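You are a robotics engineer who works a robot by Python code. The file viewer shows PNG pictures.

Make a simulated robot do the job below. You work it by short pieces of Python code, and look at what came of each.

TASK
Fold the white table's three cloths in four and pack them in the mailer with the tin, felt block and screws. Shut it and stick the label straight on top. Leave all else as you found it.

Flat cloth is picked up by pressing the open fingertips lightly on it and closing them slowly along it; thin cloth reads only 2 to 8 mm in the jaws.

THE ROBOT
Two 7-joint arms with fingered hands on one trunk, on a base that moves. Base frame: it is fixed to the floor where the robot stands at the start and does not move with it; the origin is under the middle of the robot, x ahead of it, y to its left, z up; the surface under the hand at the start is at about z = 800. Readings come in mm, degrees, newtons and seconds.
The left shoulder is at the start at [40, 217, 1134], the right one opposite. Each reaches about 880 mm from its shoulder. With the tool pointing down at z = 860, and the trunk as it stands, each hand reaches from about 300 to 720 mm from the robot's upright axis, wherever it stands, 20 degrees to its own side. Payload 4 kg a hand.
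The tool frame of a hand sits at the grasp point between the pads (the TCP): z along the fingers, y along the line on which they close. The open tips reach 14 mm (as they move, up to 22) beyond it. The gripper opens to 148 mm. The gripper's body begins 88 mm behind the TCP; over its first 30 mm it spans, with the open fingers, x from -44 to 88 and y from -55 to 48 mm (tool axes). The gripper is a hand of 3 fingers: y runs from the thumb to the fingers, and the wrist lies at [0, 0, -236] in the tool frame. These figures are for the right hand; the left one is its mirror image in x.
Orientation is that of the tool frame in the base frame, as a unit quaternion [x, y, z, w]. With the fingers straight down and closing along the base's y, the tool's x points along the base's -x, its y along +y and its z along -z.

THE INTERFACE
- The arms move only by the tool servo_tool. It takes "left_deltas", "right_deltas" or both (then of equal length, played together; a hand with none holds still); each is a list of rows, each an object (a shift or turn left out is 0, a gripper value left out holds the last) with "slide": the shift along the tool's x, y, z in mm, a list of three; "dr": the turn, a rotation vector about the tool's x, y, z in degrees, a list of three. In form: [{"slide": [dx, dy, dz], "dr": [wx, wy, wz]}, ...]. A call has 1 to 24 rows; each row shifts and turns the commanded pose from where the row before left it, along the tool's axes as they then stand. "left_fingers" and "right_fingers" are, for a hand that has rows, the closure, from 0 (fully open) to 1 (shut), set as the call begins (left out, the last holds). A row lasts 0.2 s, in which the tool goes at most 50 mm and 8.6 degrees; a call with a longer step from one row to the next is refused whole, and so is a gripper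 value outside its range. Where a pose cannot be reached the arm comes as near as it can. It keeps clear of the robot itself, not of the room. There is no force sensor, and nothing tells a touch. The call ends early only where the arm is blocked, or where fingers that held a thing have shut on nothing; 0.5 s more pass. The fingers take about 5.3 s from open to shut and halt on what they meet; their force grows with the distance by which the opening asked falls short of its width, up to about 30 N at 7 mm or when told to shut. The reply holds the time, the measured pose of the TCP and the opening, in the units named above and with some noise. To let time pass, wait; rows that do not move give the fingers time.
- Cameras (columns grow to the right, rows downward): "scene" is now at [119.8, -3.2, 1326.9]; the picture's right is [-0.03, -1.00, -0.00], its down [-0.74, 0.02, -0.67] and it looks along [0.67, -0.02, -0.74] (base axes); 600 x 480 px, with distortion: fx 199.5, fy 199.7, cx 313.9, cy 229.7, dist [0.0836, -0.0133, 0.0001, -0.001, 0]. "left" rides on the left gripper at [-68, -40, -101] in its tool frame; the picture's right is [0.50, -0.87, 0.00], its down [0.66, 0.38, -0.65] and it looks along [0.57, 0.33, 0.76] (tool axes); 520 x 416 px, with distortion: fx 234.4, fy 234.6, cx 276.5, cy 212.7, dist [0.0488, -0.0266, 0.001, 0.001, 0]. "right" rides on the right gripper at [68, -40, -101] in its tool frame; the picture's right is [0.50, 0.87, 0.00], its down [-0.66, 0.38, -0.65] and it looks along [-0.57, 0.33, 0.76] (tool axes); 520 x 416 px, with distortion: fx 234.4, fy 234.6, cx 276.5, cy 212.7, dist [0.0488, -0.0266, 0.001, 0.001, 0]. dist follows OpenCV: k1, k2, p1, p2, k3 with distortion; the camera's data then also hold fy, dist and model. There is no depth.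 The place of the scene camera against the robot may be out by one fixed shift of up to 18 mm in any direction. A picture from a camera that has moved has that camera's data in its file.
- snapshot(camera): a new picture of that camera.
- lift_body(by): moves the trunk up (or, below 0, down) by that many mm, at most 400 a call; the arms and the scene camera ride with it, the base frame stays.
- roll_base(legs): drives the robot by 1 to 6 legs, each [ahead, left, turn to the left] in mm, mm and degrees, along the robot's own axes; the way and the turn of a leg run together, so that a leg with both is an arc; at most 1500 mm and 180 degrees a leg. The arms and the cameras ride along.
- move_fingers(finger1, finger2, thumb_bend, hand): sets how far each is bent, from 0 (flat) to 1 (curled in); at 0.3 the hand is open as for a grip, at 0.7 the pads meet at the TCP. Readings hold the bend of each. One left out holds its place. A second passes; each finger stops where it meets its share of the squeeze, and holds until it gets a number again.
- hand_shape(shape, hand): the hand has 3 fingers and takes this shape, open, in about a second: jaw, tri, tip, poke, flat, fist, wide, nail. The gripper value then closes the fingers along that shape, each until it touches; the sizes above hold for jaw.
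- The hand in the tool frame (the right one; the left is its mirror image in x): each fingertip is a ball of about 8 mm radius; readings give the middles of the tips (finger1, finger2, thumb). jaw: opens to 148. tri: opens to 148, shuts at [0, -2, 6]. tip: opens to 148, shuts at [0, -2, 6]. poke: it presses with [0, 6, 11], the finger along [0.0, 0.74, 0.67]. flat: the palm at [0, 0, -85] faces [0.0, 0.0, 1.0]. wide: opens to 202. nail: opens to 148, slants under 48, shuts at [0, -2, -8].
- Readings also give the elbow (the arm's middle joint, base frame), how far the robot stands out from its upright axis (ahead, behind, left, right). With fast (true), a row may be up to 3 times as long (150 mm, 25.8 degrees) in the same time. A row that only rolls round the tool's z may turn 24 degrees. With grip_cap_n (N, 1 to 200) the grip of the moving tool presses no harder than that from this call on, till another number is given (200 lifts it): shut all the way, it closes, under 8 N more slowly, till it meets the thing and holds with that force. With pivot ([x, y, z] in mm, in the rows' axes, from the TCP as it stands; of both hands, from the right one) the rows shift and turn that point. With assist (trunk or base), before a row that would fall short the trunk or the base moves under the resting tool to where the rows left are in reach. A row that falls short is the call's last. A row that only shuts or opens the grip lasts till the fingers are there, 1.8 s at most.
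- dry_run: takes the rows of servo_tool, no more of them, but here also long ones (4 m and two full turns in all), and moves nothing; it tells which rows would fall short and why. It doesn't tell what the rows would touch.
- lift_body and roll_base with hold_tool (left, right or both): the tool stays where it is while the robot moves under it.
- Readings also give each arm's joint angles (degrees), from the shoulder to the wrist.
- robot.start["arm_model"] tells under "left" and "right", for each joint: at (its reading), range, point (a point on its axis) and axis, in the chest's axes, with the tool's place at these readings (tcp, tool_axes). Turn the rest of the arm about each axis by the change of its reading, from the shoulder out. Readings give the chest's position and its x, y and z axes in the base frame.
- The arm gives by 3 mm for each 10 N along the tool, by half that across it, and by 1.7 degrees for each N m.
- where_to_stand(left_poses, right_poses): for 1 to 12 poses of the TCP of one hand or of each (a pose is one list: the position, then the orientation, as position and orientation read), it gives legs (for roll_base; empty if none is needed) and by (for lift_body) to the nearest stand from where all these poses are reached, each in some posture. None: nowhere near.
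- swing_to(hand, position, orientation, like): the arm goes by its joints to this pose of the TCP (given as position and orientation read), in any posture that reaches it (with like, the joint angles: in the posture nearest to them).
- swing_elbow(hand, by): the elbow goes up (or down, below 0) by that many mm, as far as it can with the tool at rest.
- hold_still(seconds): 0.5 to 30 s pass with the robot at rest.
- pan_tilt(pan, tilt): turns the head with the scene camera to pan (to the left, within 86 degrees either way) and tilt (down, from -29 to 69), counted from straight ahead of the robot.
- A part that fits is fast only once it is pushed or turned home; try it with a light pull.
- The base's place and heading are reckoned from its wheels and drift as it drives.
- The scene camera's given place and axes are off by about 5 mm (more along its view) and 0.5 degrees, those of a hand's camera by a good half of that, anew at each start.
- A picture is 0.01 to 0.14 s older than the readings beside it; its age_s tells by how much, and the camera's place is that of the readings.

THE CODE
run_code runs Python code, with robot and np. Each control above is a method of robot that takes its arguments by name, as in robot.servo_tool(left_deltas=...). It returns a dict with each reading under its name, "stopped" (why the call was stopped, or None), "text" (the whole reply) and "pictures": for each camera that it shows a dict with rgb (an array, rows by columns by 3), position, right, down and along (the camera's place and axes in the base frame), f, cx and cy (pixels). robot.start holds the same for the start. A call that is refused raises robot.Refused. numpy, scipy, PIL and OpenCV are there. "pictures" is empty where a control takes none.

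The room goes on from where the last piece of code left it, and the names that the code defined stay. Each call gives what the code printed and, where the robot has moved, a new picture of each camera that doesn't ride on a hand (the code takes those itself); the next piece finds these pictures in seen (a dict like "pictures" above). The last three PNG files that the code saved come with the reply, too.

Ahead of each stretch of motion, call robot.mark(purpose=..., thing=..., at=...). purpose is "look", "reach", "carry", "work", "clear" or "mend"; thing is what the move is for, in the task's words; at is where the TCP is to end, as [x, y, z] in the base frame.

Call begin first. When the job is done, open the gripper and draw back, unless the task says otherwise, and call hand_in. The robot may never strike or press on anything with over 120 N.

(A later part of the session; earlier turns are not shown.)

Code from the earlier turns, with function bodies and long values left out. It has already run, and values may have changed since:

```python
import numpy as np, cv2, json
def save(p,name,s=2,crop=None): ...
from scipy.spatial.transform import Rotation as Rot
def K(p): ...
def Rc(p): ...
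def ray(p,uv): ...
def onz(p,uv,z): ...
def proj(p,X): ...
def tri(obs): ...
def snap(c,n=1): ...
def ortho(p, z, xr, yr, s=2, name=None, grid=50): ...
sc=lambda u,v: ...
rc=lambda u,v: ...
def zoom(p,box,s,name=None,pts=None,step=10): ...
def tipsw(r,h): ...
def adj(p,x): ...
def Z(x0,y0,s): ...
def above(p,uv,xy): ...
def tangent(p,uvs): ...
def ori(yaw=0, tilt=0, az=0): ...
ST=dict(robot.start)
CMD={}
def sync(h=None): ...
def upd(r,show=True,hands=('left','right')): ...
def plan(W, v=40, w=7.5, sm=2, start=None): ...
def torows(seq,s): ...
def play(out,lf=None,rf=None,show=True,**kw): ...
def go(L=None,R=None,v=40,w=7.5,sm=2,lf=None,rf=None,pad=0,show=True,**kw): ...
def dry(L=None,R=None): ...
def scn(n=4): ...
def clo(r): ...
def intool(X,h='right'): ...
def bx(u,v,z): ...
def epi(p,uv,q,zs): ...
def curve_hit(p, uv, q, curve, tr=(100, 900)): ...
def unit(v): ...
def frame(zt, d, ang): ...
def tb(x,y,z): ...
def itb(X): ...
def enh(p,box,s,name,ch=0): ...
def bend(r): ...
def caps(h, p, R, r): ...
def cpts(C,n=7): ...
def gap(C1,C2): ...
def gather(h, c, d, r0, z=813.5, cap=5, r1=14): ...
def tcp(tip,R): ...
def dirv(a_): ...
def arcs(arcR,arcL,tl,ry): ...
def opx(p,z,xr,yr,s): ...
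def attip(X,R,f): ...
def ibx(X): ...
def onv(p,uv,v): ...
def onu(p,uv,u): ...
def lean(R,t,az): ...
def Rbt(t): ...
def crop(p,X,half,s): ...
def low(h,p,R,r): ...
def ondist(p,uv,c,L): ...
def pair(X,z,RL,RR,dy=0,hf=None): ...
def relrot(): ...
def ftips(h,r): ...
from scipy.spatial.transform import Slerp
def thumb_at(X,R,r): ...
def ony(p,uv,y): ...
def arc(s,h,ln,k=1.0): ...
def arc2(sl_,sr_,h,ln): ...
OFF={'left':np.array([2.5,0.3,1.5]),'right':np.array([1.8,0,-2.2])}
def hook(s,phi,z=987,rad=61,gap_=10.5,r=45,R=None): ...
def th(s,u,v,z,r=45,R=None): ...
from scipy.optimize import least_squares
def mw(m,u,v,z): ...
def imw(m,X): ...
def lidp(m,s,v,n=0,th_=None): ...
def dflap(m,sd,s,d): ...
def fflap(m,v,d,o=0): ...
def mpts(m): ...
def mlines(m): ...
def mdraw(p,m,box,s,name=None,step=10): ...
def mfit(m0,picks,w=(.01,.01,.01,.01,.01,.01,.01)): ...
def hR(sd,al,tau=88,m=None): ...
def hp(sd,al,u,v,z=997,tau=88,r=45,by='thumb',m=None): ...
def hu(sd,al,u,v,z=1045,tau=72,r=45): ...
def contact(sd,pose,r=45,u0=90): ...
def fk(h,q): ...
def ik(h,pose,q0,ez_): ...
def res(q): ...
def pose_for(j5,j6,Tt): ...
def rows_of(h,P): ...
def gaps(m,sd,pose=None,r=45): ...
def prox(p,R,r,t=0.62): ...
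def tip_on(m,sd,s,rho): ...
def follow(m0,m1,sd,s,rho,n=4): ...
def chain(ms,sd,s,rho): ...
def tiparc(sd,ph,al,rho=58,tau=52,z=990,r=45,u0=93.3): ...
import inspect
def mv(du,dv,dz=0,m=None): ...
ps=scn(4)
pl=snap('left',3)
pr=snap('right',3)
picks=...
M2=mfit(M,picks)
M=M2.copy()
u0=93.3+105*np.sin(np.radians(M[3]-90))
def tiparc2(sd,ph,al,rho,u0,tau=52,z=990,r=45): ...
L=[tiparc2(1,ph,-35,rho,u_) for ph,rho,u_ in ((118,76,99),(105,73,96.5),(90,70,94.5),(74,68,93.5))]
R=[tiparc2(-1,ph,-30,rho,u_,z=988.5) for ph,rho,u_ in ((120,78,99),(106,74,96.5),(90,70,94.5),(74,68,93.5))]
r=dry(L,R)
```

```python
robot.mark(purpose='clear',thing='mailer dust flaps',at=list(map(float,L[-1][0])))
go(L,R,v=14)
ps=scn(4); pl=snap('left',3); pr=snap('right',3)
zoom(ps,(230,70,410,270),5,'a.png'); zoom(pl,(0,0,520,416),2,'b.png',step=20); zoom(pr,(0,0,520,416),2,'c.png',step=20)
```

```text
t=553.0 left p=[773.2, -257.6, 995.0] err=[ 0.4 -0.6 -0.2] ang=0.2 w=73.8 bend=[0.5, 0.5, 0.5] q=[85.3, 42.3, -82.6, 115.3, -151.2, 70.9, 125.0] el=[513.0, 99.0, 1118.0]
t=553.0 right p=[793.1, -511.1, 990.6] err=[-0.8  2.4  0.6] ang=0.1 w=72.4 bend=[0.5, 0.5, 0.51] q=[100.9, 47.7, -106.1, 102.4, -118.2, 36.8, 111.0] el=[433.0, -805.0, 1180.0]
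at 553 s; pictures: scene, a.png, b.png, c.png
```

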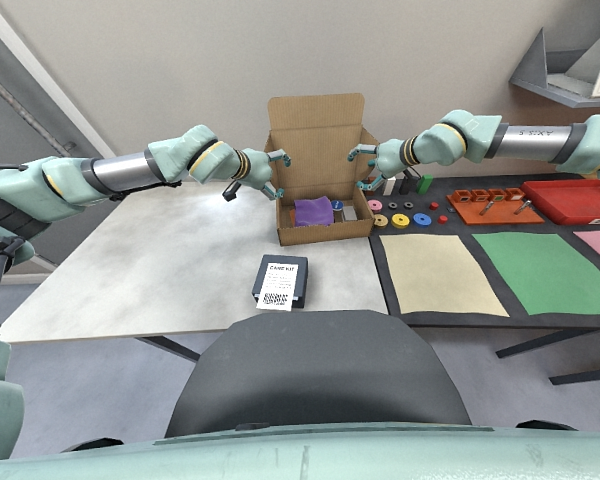

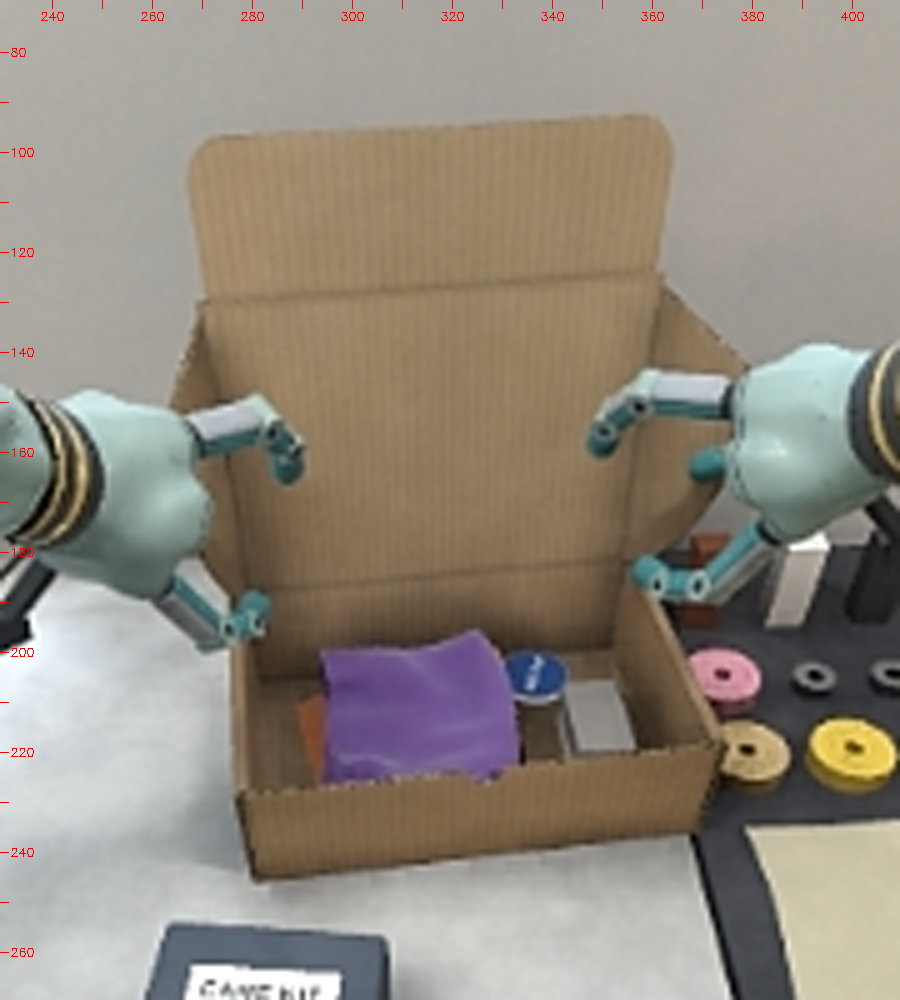

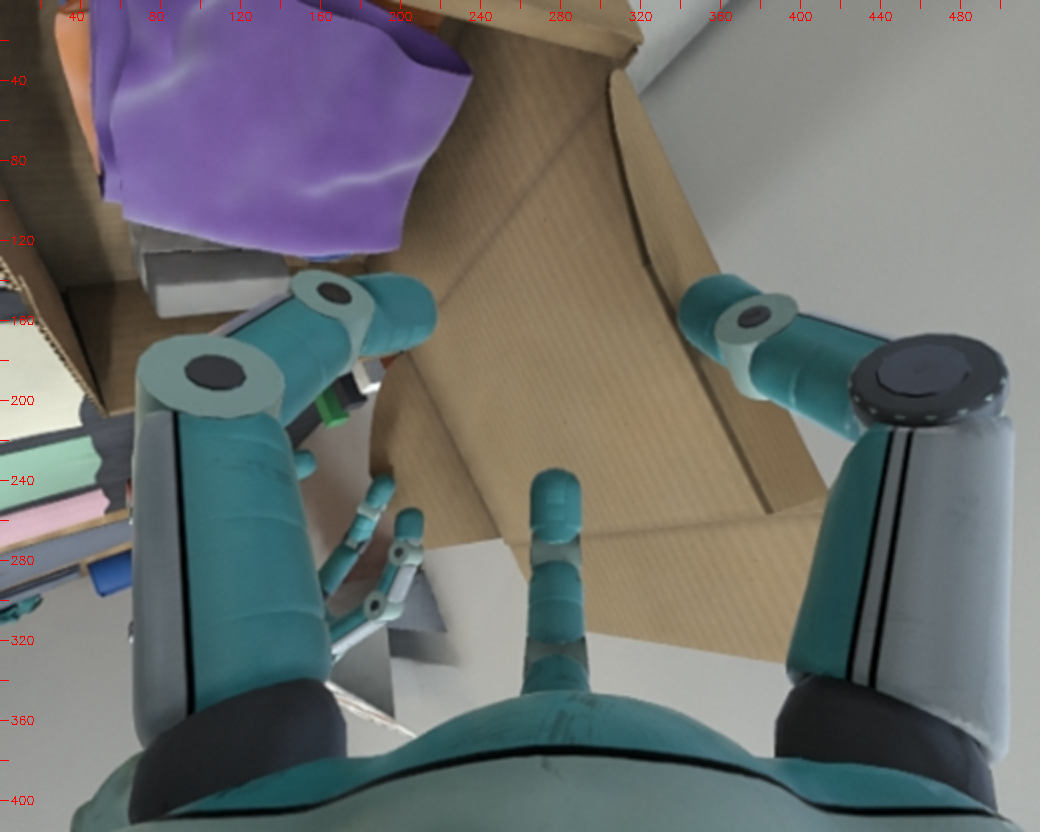

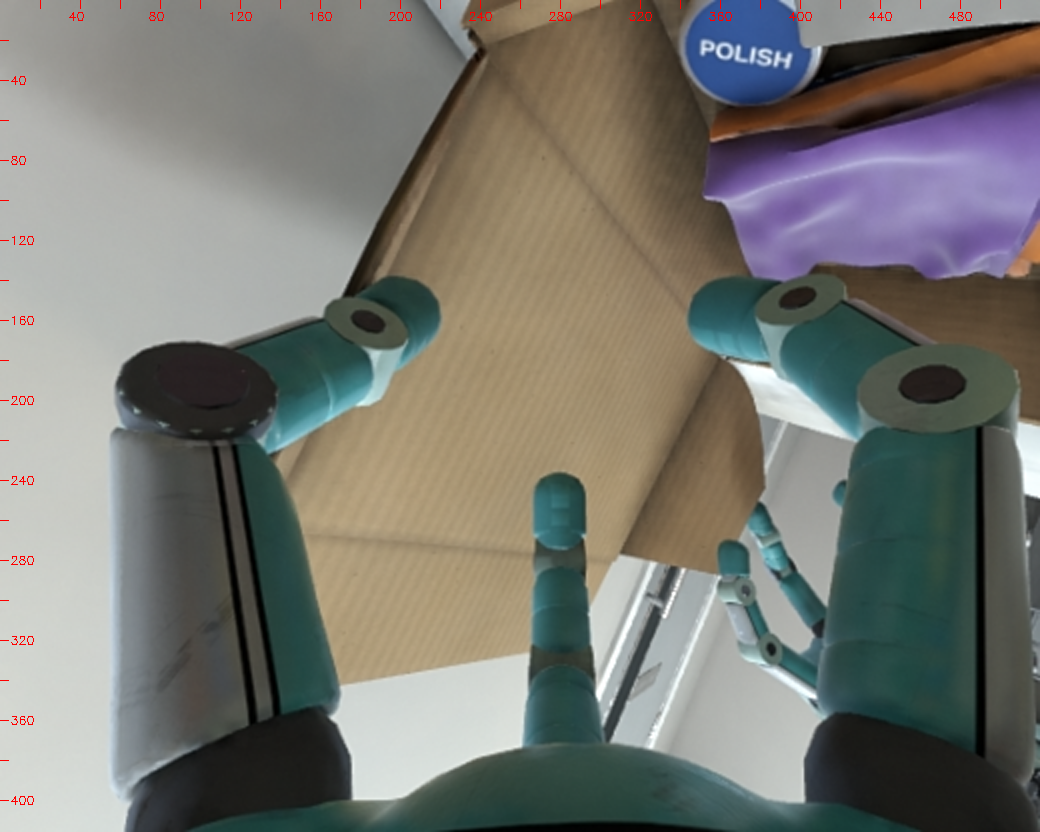

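```python
picks=[(ps,'fbL',(280.3,245.3)),(ps,'fbR',(369.5,236)),(ps,'creaseL',(270,130)),(ps,'creaseR',(361,124)),
(pl,'lowL',(324,132)),(pl,'topL',(386,256)),(pr,'topL',(362,287)),(pr,'lowL',(382,243)),(pl,'topR',(212,273)),(pl,'lowR',(186,236)),(pl,'creaseR',(251,269)),(pr,'creaseL',(310,277))]
m0=M.copy(); m0[4]=75; m0[5]=58;m0[3]=92
M2=mfit(m0,picks)
for h in ('left','right'):
    print(h,[imw(M2,t).round(1) for t in tipsw(ST,h)])
print(gaps(M2,1),gaps(M2,-1))
mdraw(ps,M2,(230,70,410,270),5,'a.png'); mdraw(pl,M2,(0,0,520,416),2,'b.png',20); mdraw(pr,M2,(0,0,520,416),2,'c.png',20)
```

```text
fit [ 776.3 -390.4    3.1   94.1   68.4   43.8    1.8] rms 2.17
left [array([-24.9, 124.9, 960.5]), array([  15.5,   98.6, 1021.3]), array([ 32.7, 167.8, 991.6])]
right [array([ -17.6, -112.5,  956.1]), array([  23.8,  -87.2, 1017.7]), array([  37.1, -156.5,  987.3])]
[(33.2, 1.0, (127.0, 77.5)), (12.4, 1.0, (109.0, 77.5)), (-3.2, 1.0, (100.0, 75.0))] [(19.9, 1.0, (124.0, 77.5)), (7.9, 1.0, (106.0, 75.0)), (9.4, 0.0, (106.0, 75.0))]
at 553 s; pictures: a.png, b.png, c.png
```

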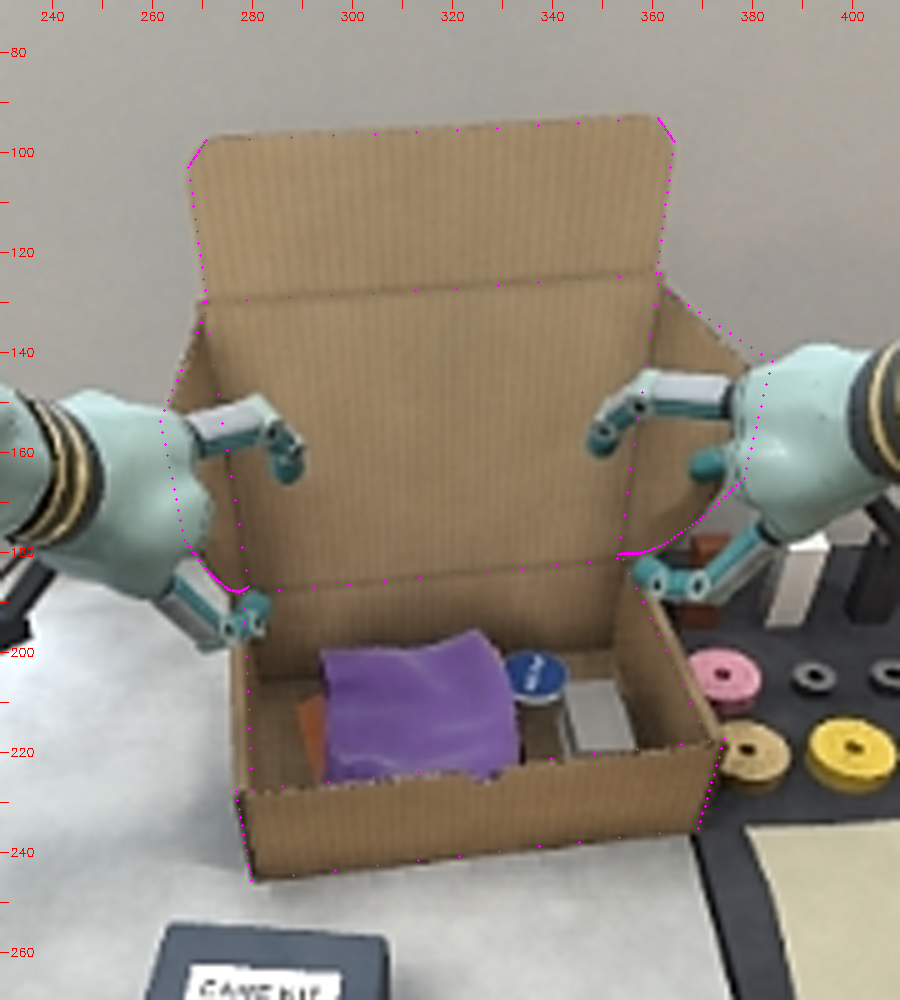

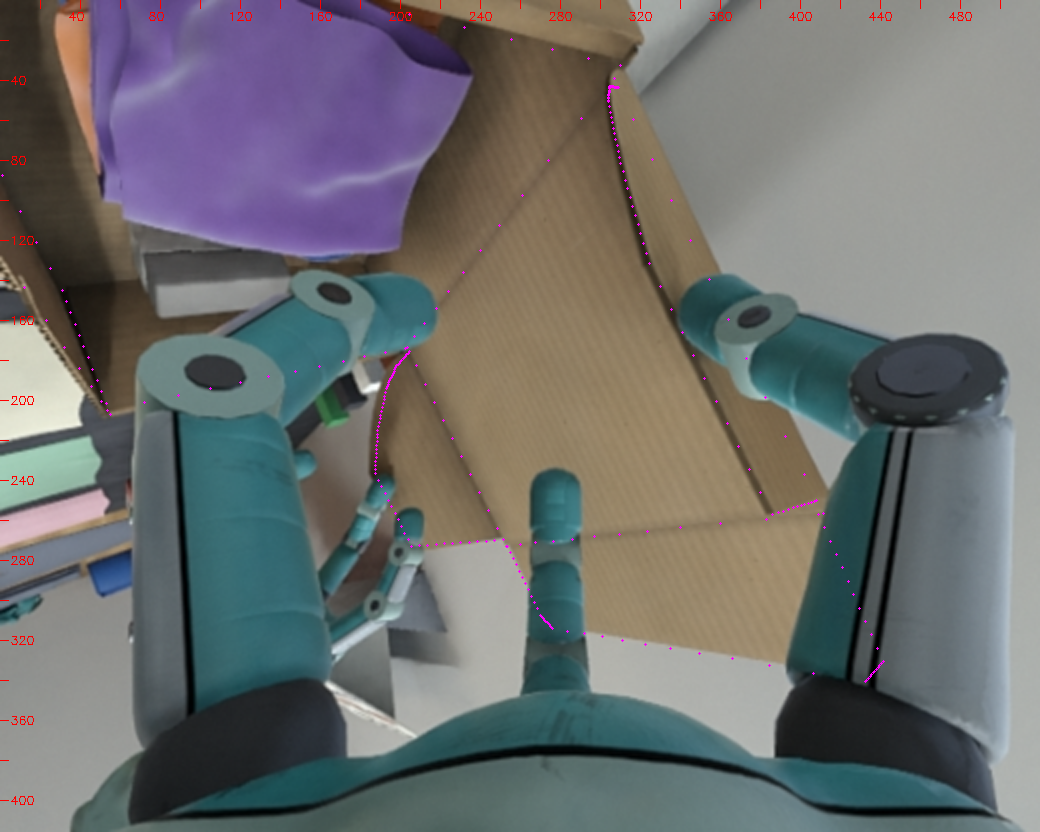

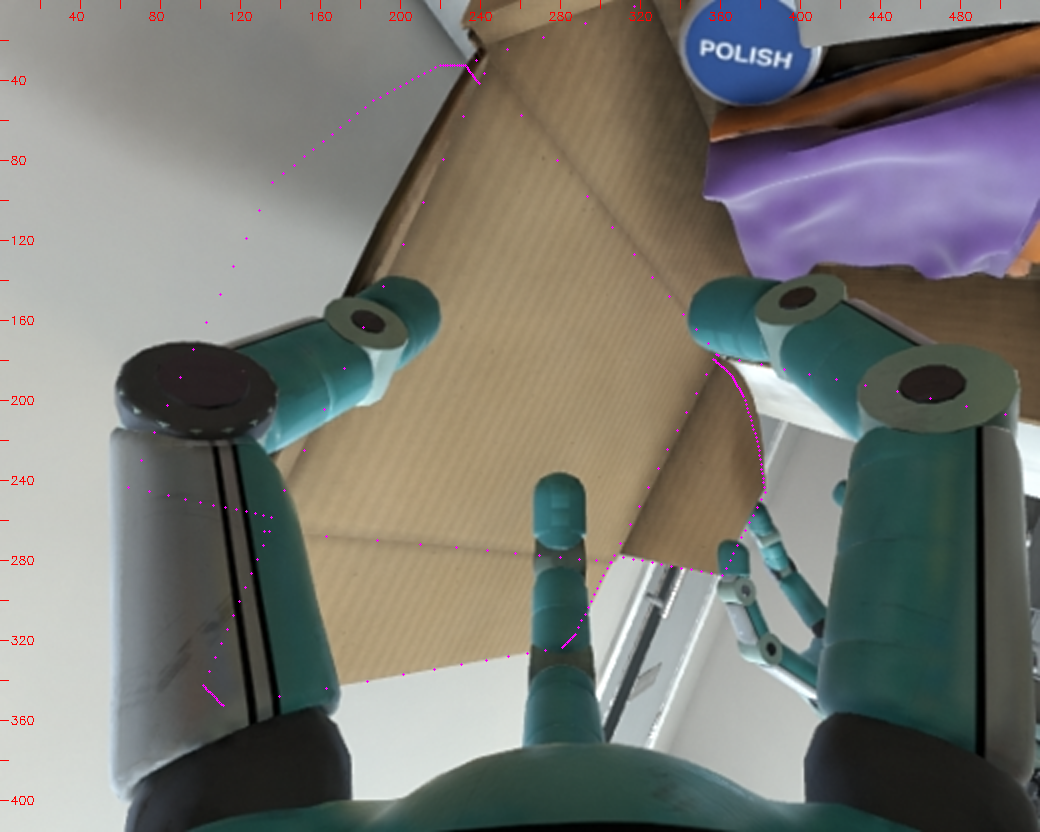

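```python
for ph in (52,56,60,64):
    m=M2.copy(); m[5]=ph
    print(ph,[proj(pr,dflap(m,-1,s,d)[None])[0].round(0) for s,d in ((22,33),(50,57),(82.5,77.5),(153.5,77.5))], [proj(ps,dflap(m,-1,s,d)[None])[0].round(1) for s,d in ((50,57),(82.5,77.5),(153.5,77.5))])
zoom(pr,(120,0,280,260),4,'a.png')
```

```text
52 [array([227.,  36.]), array([202.,  59.]), array([162., 104.]), array([ 90., 254.])] [array([369.1, 173.9]), array([376.7, 166.5]), array([382.1, 143.1])]
56 [array([231.,  39.]), array([209.,  64.]), array([175., 111.]), array([103., 259.])] [array([368.4, 174.3]), array([375.7, 167.1]), array([381.1, 143.6])]
60 [array([234.,  41.]), array([216.,  68.]), array([187., 118.]), array([117., 263.])] [array([367.6, 174.7]), array([374.6, 167.7]), array([379.9, 144.2])]
64 [array([238.,  44.]), array([224.,  73.]), array([199., 125.]), array([130., 267.])] [array([366.7, 175.1]), array([373.4, 168.2]), array([378.6, 144.7])]
at 553 s; pictures: a.png
```

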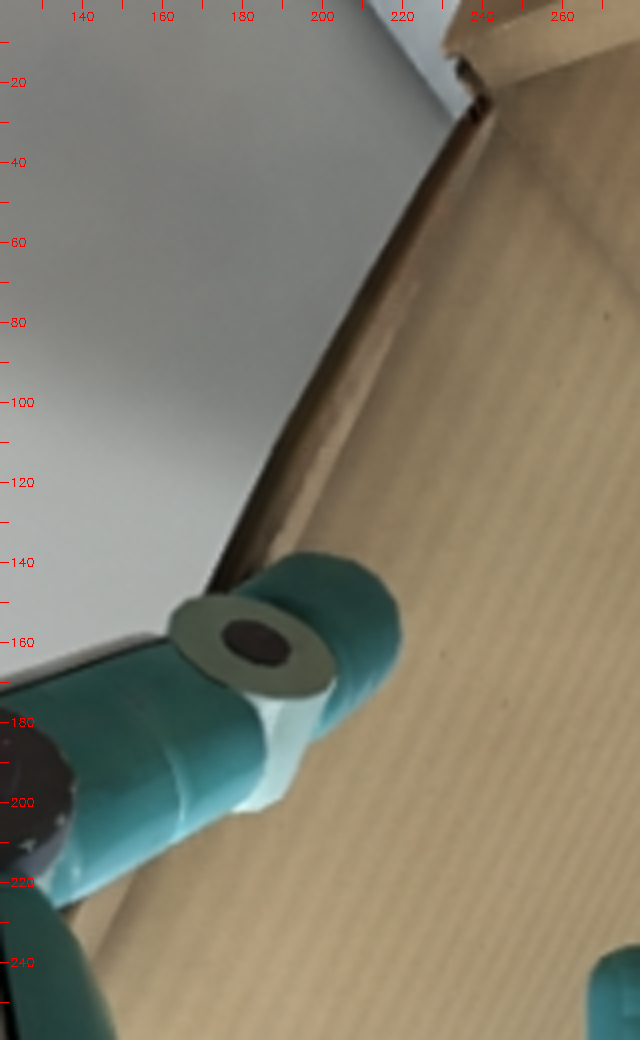

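```python
M=M2.copy(); M[5]=60
def Rm_(m): return Rot.from_euler('z',m[2],degrees=True)
def frames(a,nrm):
    # tool z=a, tool -y toward nrm (thumb side)
    a=a/np.linalg.norm(a); y=-(nrm-a*(a@nrm)); y/=np.linalg.norm(y); return Rot.from_matrix(np.c_[np.cross(y,a),y,a])
def axv(sd,al,tau,m=None):
    m=M if m is None else m; az=np.radians(m[2]+sd*al); t=np.radians(tau); return np.array([np.sin(t)*np.cos(az),np.sin(t)*np.sin(az),-np.cos(t)])
def cloud(m,step=4.):
    D={}
    D['lid']=np.array([lidp(m,s,v) for s in np.arange(0,189,step) for v in np.arange(-136,137,step)])
    D['ff']=np.array([fflap(m,v,d) for d in np.arange(0,77,step) for v in np.arange(-132,133,step) if not (d>60 and abs(v)>116 and np.hypot(d-60,abs(v)-116)>16.5)])
    S=[(s,d) for s in np.arange(6,184,step) for d in np.linspace(0,77.5,20) if d<=np.interp(s,[4,10,22,50,82.5,153.5,182],[0,20,37,60,77.5,77.5,0])]
    for k,sd,i in (('dL',1,4),('dR',-1,5)):
        f=np.radians(m[i]); D[k]=np.array([lidp(m,s,sd*(136+d*np.cos(f)),d*np.sin(f)) for s,d in S])
    W=[mw(m,u,sd*v,z) for sd in (1,-1) for u in np.arange(-97,96,6.) for v,z in [(140,883),(148.5,883)]+[(148.5,z) for z in np.arange(803,883,8.)]]
    W+=[mw(m,u,v,z) for u in (-97,93) for v in np.arange(-148,149,6.) for z in np.arange(803,884,8.)]
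    D['walls']=np.array(W); return D
def clr(h,pose,r,D,skip=()):
    out={}
    for i,(a,b,rad) in enumerate(caps(h,pose[0]-OFF[h],pose[1],r)):
        for k,Q in D.items():
            if (i,k) in skip: continue
            t=np.clip((Q-a)@(b-a)/np.sum((b-a)**2),0,1); out[(i,k)]=np.linalg.norm(Q-a-t[:,None]*(b-a),axis=1).min()-rad-1.5
    return out
def worst(c,n=3): return [(k,round(float(v),1)) for k,v in sorted(c.items(),key=lambda kv:kv[1])[:n]]
def ffpose(ph,al,tau,d=56,v=-25,th=None,o=0):
    m=M.copy(); m[6]=ph
    if th is not None: m[3]=th
    X=fflap(m,v,d,o); nrm=fflap(m,v,d,1)-fflap(m,v,d,0); R=frames(axv(-1,al,tau),nrm)
    return (attip(X,R,[0,-2,6])+OFF['right'],R),m
seq=[(2,-30,22),(20,-30,28),(40,-31,36),(60,-32,46),(80,-33,57),(100,-34,68),(120,-35,78)]
PF=[]
for ph,al,tau in seq:
    P,m=ffpose(ph,al,tau); PF.append(P); nrm=fflap(m,0,50,1)-fflap(m,0,50,0)
    print(ph,P[0].round(0),'gamma',np.degrees(np.arcsin(P[1].apply([0,0,1])@nrm)).round(0),worst(clr('right',P,10,cloud(m),skip=[(2,'ff'),(5,'ff'),(8,'ff')])))
p0,R0_=CMD['right']
A1=(p0+mv(-35,5,20),R0_)
Rmid=Slerp([0,1],Rot.concatenate([R0_,PF[0][1]]))
A2=(mw(M,0,-70,1100),Rmid(0.5)); A3=(PF[0][0]+mv(-25,-8,52),Rmid(0.95))
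D=cloud(M)
for P in (A1,A2,A3,PF[0]): print(worst(clr('right',P,45,D)))
r=dry(R=[A1,A2,A3]+PF)
```

```text
2 [ 884. -411. 1132.] gamma 21.0 [((7, 'ff'), 7.5), ((4, 'ff'), 8.8), ((1, 'ff'), 8.8)]
20 [ 866. -412. 1130.] gamma 9.0 [((1, 'ff'), 6.6), ((4, 'ff'), 6.6), ((7, 'ff'), 11.9)]
40 [ 848. -413. 1120.] gamma -4.0 [((1, 'ff'), 3.4), ((4, 'ff'), 3.7), ((0, 'ff'), 13.3)]
60 [ 835. -415. 1106.] gamma -13.0 [((1, 'ff'), 0.6), ((4, 'ff'), 2.2), ((0, 'ff'), 5.5)]
80 [ 826. -416. 1087.] gamma -21.0 [((0, 'ff'), -2.5), ((1, 'ff'), -1.9), ((4, 'ff'), 1.7)]
100 [ 825. -416. 1066.] gamma -27.0 [((0, 'ff'), -10.7), ((1, 'ff'), -5.4), ((4, 'ff'), 1.6)]
120 [ 831. -417. 1046.] gamma -32.0 [((0, 'ff'), -11.6), ((1, 'ff'), -10.0), ((4, 'ff'), 1.6)]
[((7, 'dR'), 25.2), ((8, 'dR'), 26.3), ((6, 'dR'), 45.5)]
[((7, 'ff'), 55.4), ((8, 'ff'), 56.9), ((6, 'ff'), 65.2)]
[((8, 'ff'), 38.0), ((2, 'ff'), 42.9), ((5, 'ff'), 48.0)]
[((2, 'ff'), 13.1), ((5, 'ff'), 13.1), ((1, 'ff'), 23.5)]
right hand would fall short: row 3, 4 (row 3: the arm is stretched; short by 8.0 mm and 2.0 degrees; another posture of the arm reaches the last pose; with assist the robot looks for a place from which the rows are in reach)
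right fingertips at the last pose, as now bent (base frame): [[861.0, -447.0, 1036.0], [811.0, -391.0, 1013.0], [834.0, -395.0, 1086.0]]
at 553 s; pictures: scene
```

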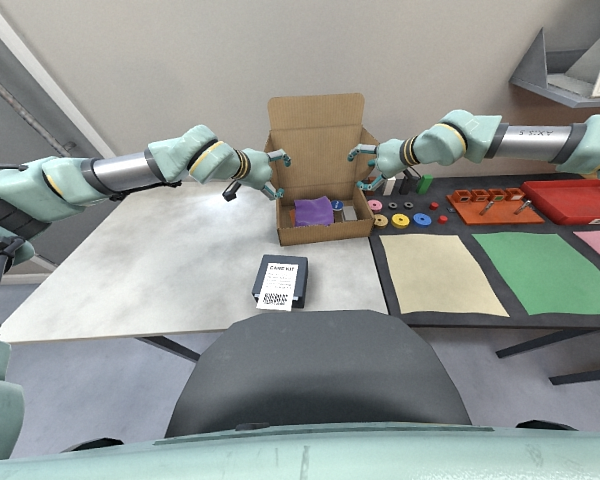

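```python
import io,contextlib
def qdry(L=None,R=None):
    with contextlib.redirect_stdout(io.StringIO()): r=dry(L,R)
    return r['text'].split('\n')[0][:230]
q0=np.array(ST['right_joint angles'])
for v in (-25,-70):
  for al in (0,-10,-20):
    for tau in (70,80,90):
        P,m=ffpose(118,al,tau,d=61,v=v); q,e,el=ik('right',P,q0,1200)
        c=clr('right',P,10,cloud(m),skip=[(2,'ff'),(5,'ff'),(8,'ff')])
        print(v,al,tau,q.round(0),round(e,1),worst(c,2))
```

```text
-25 0 70 [ 102.   24. -108.  108. -182.   84.   76.] 0.0 [((4, 'ff'), -4.5), ((1, 'ff'), -4.5)]
-25 0 80 [ 102.   22. -117.  110. -198.   89.   87.] 0.0 [((4, 'ff'), -3.5), ((1, 'ff'), -3.4)]
-25 0 90 [ 103.   18. -126.  109. -213.   97.   95.] 0.0 [((4, 'ff'), -1.5), ((1, 'ff'), -1.5)]
-25 -10 70 [ 102.   29. -109.  109. -178.   67.   72.] 0.0 [((1, 'ff'), -9.4), ((4, 'ff'), 0.4)]
-25 -10 80 [ 103.   28. -118.  110. -198.   72.   88.] 0.0 [((1, 'ff'), -6.3), ((4, 'ff'), 0.5)]
-25 -10 90 [ 103.   24. -128.  109. -217.   82.   99.] 0.0 [((1, 'ff'), -2.9), ((4, 'ff'), 1.2)]
-25 -20 70 [ 103.   34. -111.  107. -173.   48.   68.] 0.0 [((1, 'ff'), -10.8), ((0, 'ff'), 0.1)]
-25 -20 80 [ 104.   32. -120.  108. -200.   53.   91.] 0.0 [((1, 'ff'), -7.3), ((0, 'ff'), 0.5)]
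-25 -20 90 [ 104.   29. -129.  108. -223.   65.  107.] 0.0 [((1, 'ff'), -2.4), ((4, 'ff'), 4.0)]
-70 0 70 [ 102.   30. -109.  110. -181.   78.   77.] 0.0 [((1, 'ff'), -4.3), ((4, 'ff'), -4.3)]
-70 0 80 [ 103.   28. -118.  111. -198.   83.   89.] 0.0 [((1, 'ff'), -3.3), ((4, 'ff'), -3.3)]
-70 0 90 [ 103.   25. -128.  110. -215.   92.   98.] 0.0 [((1, 'ff'), -1.4), ((4, 'ff'), -1.4)]
-70 -10 70 [ 103.   35. -111.  109. -177.   61.   73.] 0.0 [((1, 'ff'), -9.5), ((4, 'ff'), 0.3)]
-70 -10 80 [ 104.   34. -120.  111. -199.   65.   90.] 0.0 [((1, 'ff'), -6.2), ((4, 'ff'), 0.5)]
-70 -10 90 [ 104.   30. -129.  110. -219.   76.  103.] 0.0 [((1, 'ff'), -2.7), ((4, 'ff'), 1.3)]
-70 -20 70 [ 104.   39. -113.  107. -172.   42.   68.] 0.0 [((1, 'ff'), -10.6), ((4, 'ff'), 3.8)]
-70 -20 80 [ 105.   38. -122.  108. -202.   47.   95.] 0.0 [((1, 'ff'), -7.3), ((4, 'ff'), 3.6)]
-70 -20 90 [ 105.   35. -131.  107. -226.   60.  112.] 0.0 [((1, 'ff'), -2.4), ((4, 'ff'), 3.9)]
at 553 s; pictures: none, as the robot has not moved
```

```python
VP=-65; DP=60
def ffthumb(ph,al,tau,r,d=DP,v=VP,th=None,Rfix=None):
    m=M.copy(); m[6]=ph
    if th is not None: m[3]=th
    X=fflap(m,v,d,9.5); R=Rfix
    return (attip(X,R,[0,-r,6])+OFF['right'],R),m
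seq=[(2,-8,33),(20,-8,37),(40,-9,43),(58,-10,50),(75,-10,56)]
PF=[]
for ph,al,tau in seq:
    P,m=ffpose(ph,al,tau,d=DP,v=VP); PF.append(P); nrm=fflap(m,0,50,1)-fflap(m,0,50,0)
    q,e,el=ik('right',P,q0,1200)
    print(ph,P[0].round(0),'gamma',np.degrees(np.arcsin(P[1].apply([0,0,1])@nrm)).round(0),worst(clr('right',P,10,cloud(m),skip=[(2,'ff'),(5,'ff'),(8,'ff')])),q.round(0),round(e,1))
PG=[]
for ph,r_ in ((88,20),(101,29),(114,38),(126,45)):
    P,m=ffthumb(ph,0,0,r_,d=58,Rfix=PF[-1][1]); PG.append(P); q,e,el=ik('right',P,q0,1200)
    print(ph,P[0].round(0),worst(clr('right',P,r_,cloud(m),skip=[(8,'ff')])),q.round(0),round(e,1))
p0,R0_=CMD['right']
A1=(p0+mv(-35,5,20),R0_)
Rmid=Slerp([0,1],Rot.concatenate([R0_,PF[0][1]]))
A2=(mw(M,10,-85,1105),Rmid(0.55)); A3=(PF[0][0]+mv(-22,-2,40),PF[0][1])
D=cloud(M)
for P in (A1,A2,A3,PF[0]): print(worst(clr('right',P,35,D)))
print(qdry(R=[A1,A2,A3]+PF+PG))
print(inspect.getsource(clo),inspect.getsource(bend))
```

```text
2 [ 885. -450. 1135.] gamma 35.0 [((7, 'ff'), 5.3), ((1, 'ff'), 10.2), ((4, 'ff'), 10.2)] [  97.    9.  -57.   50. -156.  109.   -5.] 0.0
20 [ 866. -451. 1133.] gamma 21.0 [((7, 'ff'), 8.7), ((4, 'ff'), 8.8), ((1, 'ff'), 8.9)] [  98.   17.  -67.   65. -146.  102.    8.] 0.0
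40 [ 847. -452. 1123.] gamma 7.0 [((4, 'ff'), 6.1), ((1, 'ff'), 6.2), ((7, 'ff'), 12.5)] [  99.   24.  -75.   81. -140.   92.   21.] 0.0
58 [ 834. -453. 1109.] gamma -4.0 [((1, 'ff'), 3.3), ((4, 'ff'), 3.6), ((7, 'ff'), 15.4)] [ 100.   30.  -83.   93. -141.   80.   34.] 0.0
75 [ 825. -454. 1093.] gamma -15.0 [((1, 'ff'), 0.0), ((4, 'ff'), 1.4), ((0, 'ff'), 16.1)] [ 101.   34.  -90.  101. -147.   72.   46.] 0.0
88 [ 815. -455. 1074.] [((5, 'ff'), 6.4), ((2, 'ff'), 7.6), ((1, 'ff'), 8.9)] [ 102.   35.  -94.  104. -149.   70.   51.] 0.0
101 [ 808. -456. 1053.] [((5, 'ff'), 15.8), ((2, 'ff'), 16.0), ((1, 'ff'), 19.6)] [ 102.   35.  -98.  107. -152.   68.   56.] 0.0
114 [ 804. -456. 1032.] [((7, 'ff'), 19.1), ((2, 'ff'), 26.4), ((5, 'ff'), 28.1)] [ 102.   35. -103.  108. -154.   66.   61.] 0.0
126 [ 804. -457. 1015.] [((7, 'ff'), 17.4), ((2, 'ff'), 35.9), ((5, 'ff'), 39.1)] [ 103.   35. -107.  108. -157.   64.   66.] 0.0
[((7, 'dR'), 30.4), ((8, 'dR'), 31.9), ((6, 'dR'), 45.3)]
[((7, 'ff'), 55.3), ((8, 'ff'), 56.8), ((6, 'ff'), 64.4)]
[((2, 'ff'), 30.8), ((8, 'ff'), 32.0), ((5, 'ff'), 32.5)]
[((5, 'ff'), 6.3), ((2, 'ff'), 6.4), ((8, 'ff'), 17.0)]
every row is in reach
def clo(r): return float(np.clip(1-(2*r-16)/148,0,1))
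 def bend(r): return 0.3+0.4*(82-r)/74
at 553 s; pictures: scene
```

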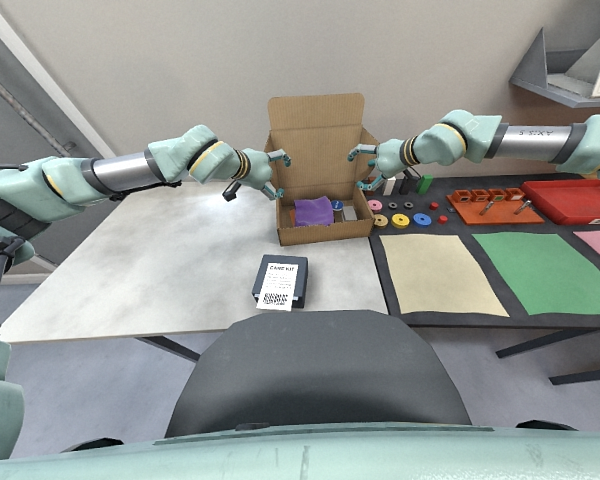

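```python
robot.mark(purpose='reach',thing='mailer front flap',at=list(map(float,PF[0][0])))
go(R=[A1,A2,A3],v=32,rf=clo(36))
ps=scn(4); pl=snap('left',3); pr=snap('right',3)
mdraw(ps,M,(230,50,430,270),4,'a.png'); mdraw(pl,M,(0,0,520,416),2,'b.png',20); mdraw(pr,M,(0,0,520,416),2,'c.png',20)
```

```text
t=556.2 right p=[863.2, -449.1, 1176.1] err=[-0.3  4.1  0.9] ang=0.2 w=54.9 bend=[0.55, 0.55, 0.55] q=[123.7, 12.3, -114.8, 55.0, -89.4, 77.9, 12.7] el=[490.0, -608.0, 1329.0]
at 556 s; pictures: scene, a.png, b.png, c.png
```

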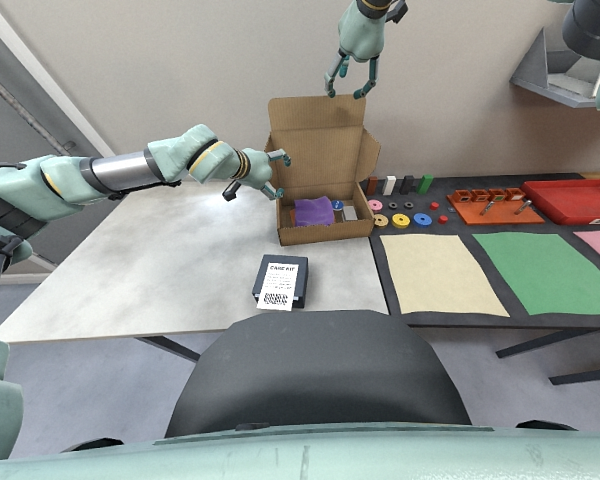

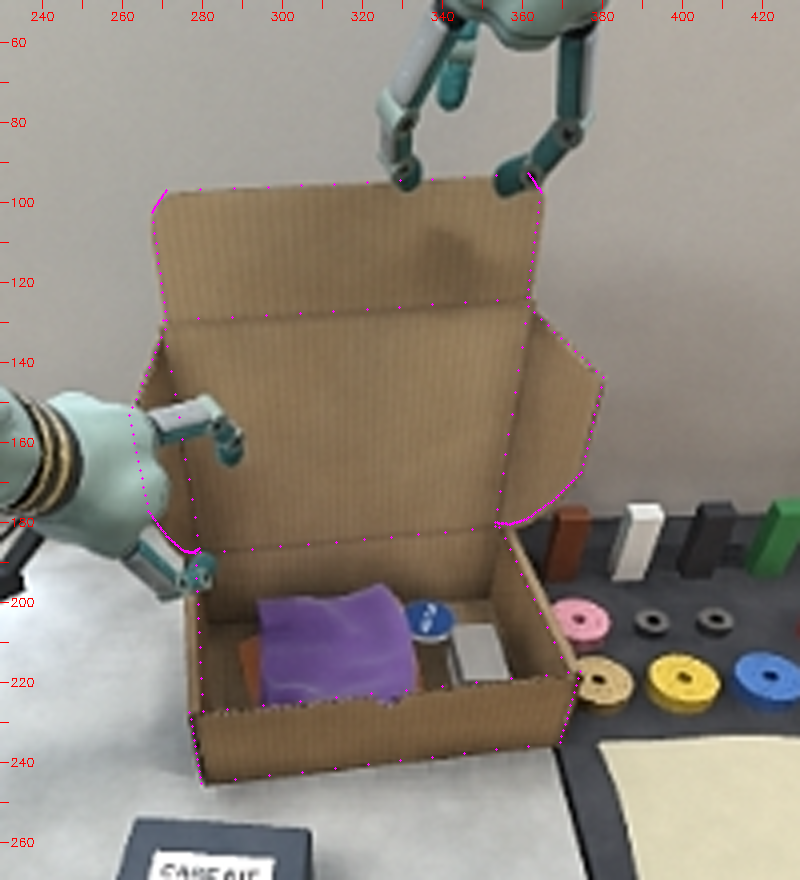

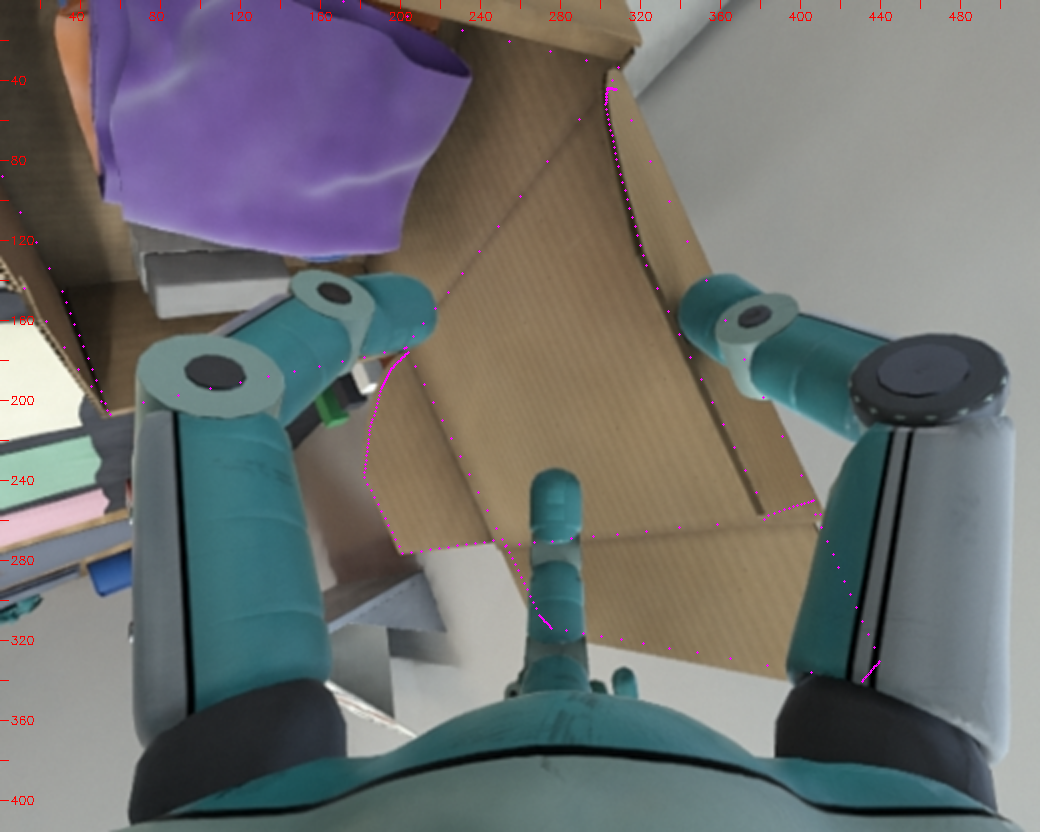

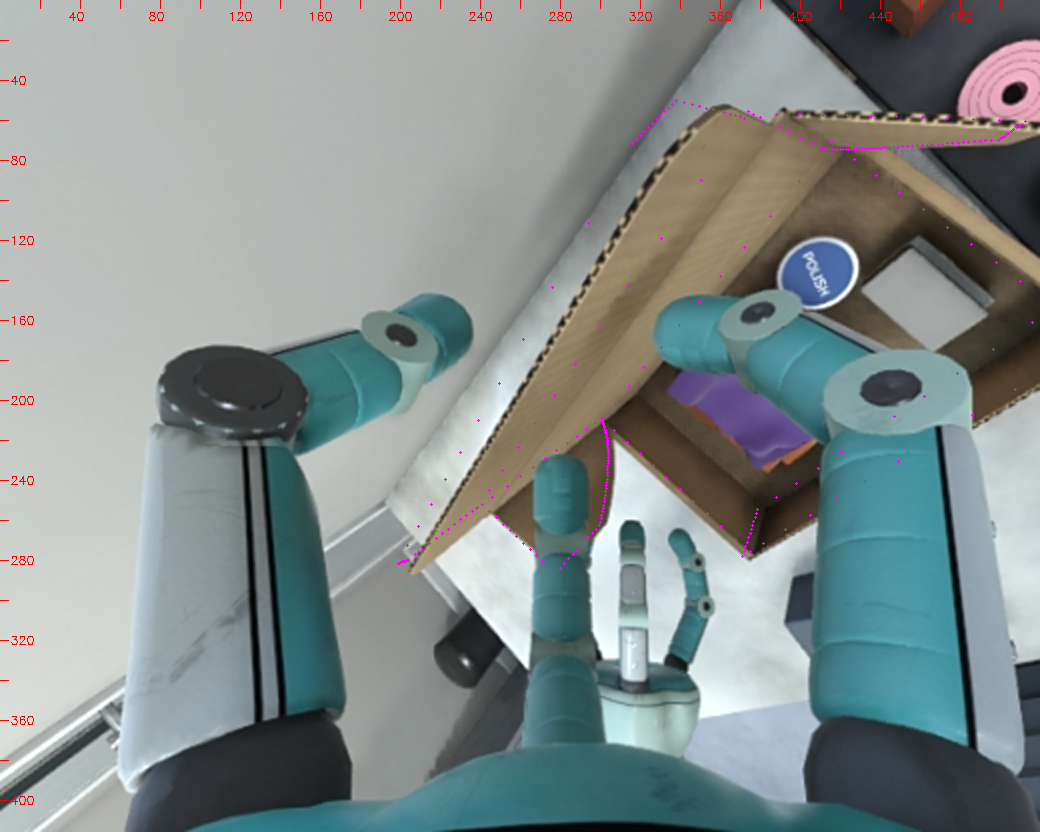

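```python
def curves(m):
    C={}
    T=np.linspace(-1,1,41)
    C['fftip']=[fflap(m,118*t,76) for t in T]; C['crease']=[lidp(m,188,133*t) for t in T]; C['hinge']=[lidp(m,0,133*t,1.5) for t in T]
    C['frim']=[mw(m,-97.4,138*t,884.5) for t in T]; C['fbot']=[mw(m,-98.5,148*t,800) for t in T]
    for k,sd in (('L',1),('R',-1)):
        f=np.radians(m[4] if sd>0 else m[5]); df=lambda s,d: lidp(m,s,sd*(135.5+d*np.cos(f)),d*np.sin(f))
        C['slant'+k]=[df(182-28.5*t,77.5*t) for t in np.linspace(0,1,15)]; C['outer'+k]=[df(s,77.5) for s in np.linspace(82.5,153.5,15)]
        C['side'+k]=[lidp(m,s,sd*135.5) for s in np.linspace(4,184,25)]
        C['rimin'+k]=[mw(m,u,sd*138.5,884.5) for u in np.linspace(-96,93,25)]; C['rimout'+k]=[mw(m,u,sd*150,884.5) for u in np.linspace(-96,93,25)]
        C['ffside'+k]=[fflap(m,sd*132,d) for d in np.linspace(0,60,10)]
    return {k:np.array(v) for k,v in C.items()}
def pdist(Q,uv):
    a,b=Q[:-1],Q[1:]; t=np.clip(np.sum((uv-a)*(b-a),1)/np.sum((b-a)**2,1),0,1); return np.linalg.norm(a+t[:,None]*(b-a)-uv,axis=1).min()
def mfit2(m0,picks,lines=(),w=(.01,)*7):
    def res(m):
        D=mpts(m); C=curves(m); o=[np.ravel(proj(p,D[k][None]))-np.array(uv) for p,k,uv in picks]
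        for p,k,uvs in lines:
            Q=C[k]; ok=(Q-np.array(p['position']))@np.array(p['along'])>0.5*np.linalg.norm(Q-np.array(p['position']),axis=1)
            U=proj(p,Q[ok]); o.append([0.6*pdist(U,np.array(uv,float)) for uv in uvs])
        return np.concatenate(o+[(m-m0)*np.array(w)])
    s=least_squares(res,np.array(m0,float),loss='soft_l1'); print('fit',s.x.round(1),'rms',np.sqrt(np.mean(s.fun[:-7]**2)).round(2)); return s.x
picks=[(ps,'fbL',(280.3,245.3)),(ps,'fbR',(369.5,236)),(ps,'creaseL',(270.5,130.3)),(ps,'creaseR',(362,124.7)),(ps,'topR',(380,144)),
(pl,'lowL',(322,132)),(pl,'topL',(381,257)),(pl,'topR',(200,277)),(pl,'creaseR',(248,271)),(pr,'creaseL',(246,256)),(pr,'frL',(380,253))]
lines=[(pr,'fftip',[(325,90),(300,130),(270,180),(240,227),(215,268)]),(pr,'slantR',[(400,57),(450,59),(500,62)]),(pr,'crease',[(340,118),(300,171)])]
M2=mfit2(M,picks,lines)
mdraw(pr,M2,(0,0,520,416),2,'c.png',20)
print(fflap(M2,VP,60)-fflap(M,VP,60),lidp(M2,188,VP)-lidp(M,188,VP))
```

```text
fit [ 775.1 -391.9    3.2   93.2   66.5   61.6    4.5] rms 4.32
[-8.2 -1.8  0.2] [-4.3 -1.6  0.2]
at 556 s; pictures: c.png
```

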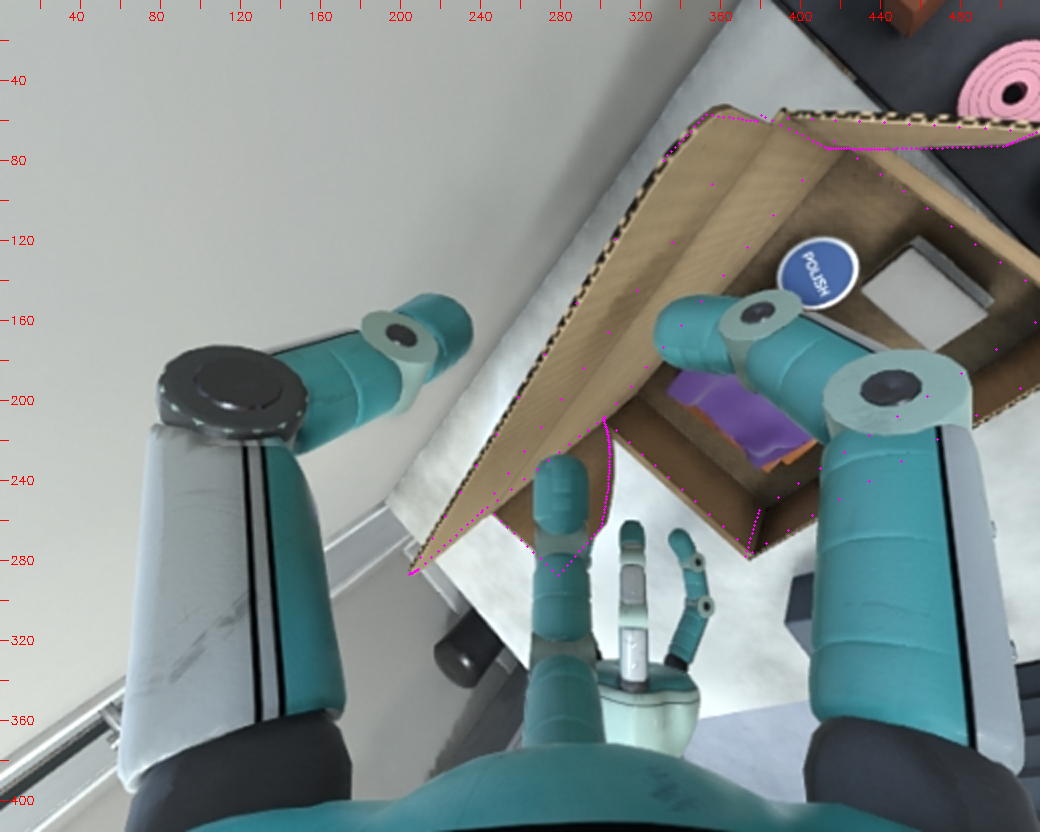

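```python
M=M2.copy()
seq=[(4.5,-8,33),(20,-8,37),(40,-9,44),(58,-10,52),(76,-10,59)]
PF=[ffpose(ph,al,tau,d=DP,v=VP)[0] for ph,al,tau in seq]
PG=[ffthumb(ph,0,0,r_,d=58,Rfix=PF[-1][1])[0] for ph,r_ in ((88,20),(101,29),(114,38),(127,45))]
A4=(PF[0][0]+mv(-8,-1,18),PF[0][1])
print(qdry(R=[A4]+PF+PG))
go(R=[A4,PF[0]],v=12,rf=clo(24))
go(R=[PF[0]],rf=1.0,grip_cap_n=8,pad=8)
print(ST['right_fingertips'])
ps=scn(4); pr=snap('right',3)
mdraw(ps,M,(230,50,430,270),4,'a.png'); mdraw(pr,M,(0,0,520,416),2,'c.png',20)
```

```text
every row is in reach
t=558.7 right p=[876.9, -449.8, 1136.6] err=[-0.5  2.   1.1] ang=0.3 w=30.4 bend=[0.61, 0.61, 0.62] q=[120.0, 12.3, -115.2, 55.6, -90.9, 74.0, 15.1] el=[502.0, -609.0, 1308.0]
t=562.4 right p=[876.5, -450.1, 1136.1] err=[-0.9  1.7  0.6] ang=0.6 w=7.3 bend=[0.7, 0.7, 0.66] q=[119.9, 12.2, -115.2, 55.3, -90.7, 74.3, 14.6] el=[502.0, -608.0, 1308.0]
[[6.0, 4.7, 4.9], [-5.6, 4.7, 6.4], [0.2, -14.8, 6.3]]
at 562 s; pictures: scene, a.png, c.png
```

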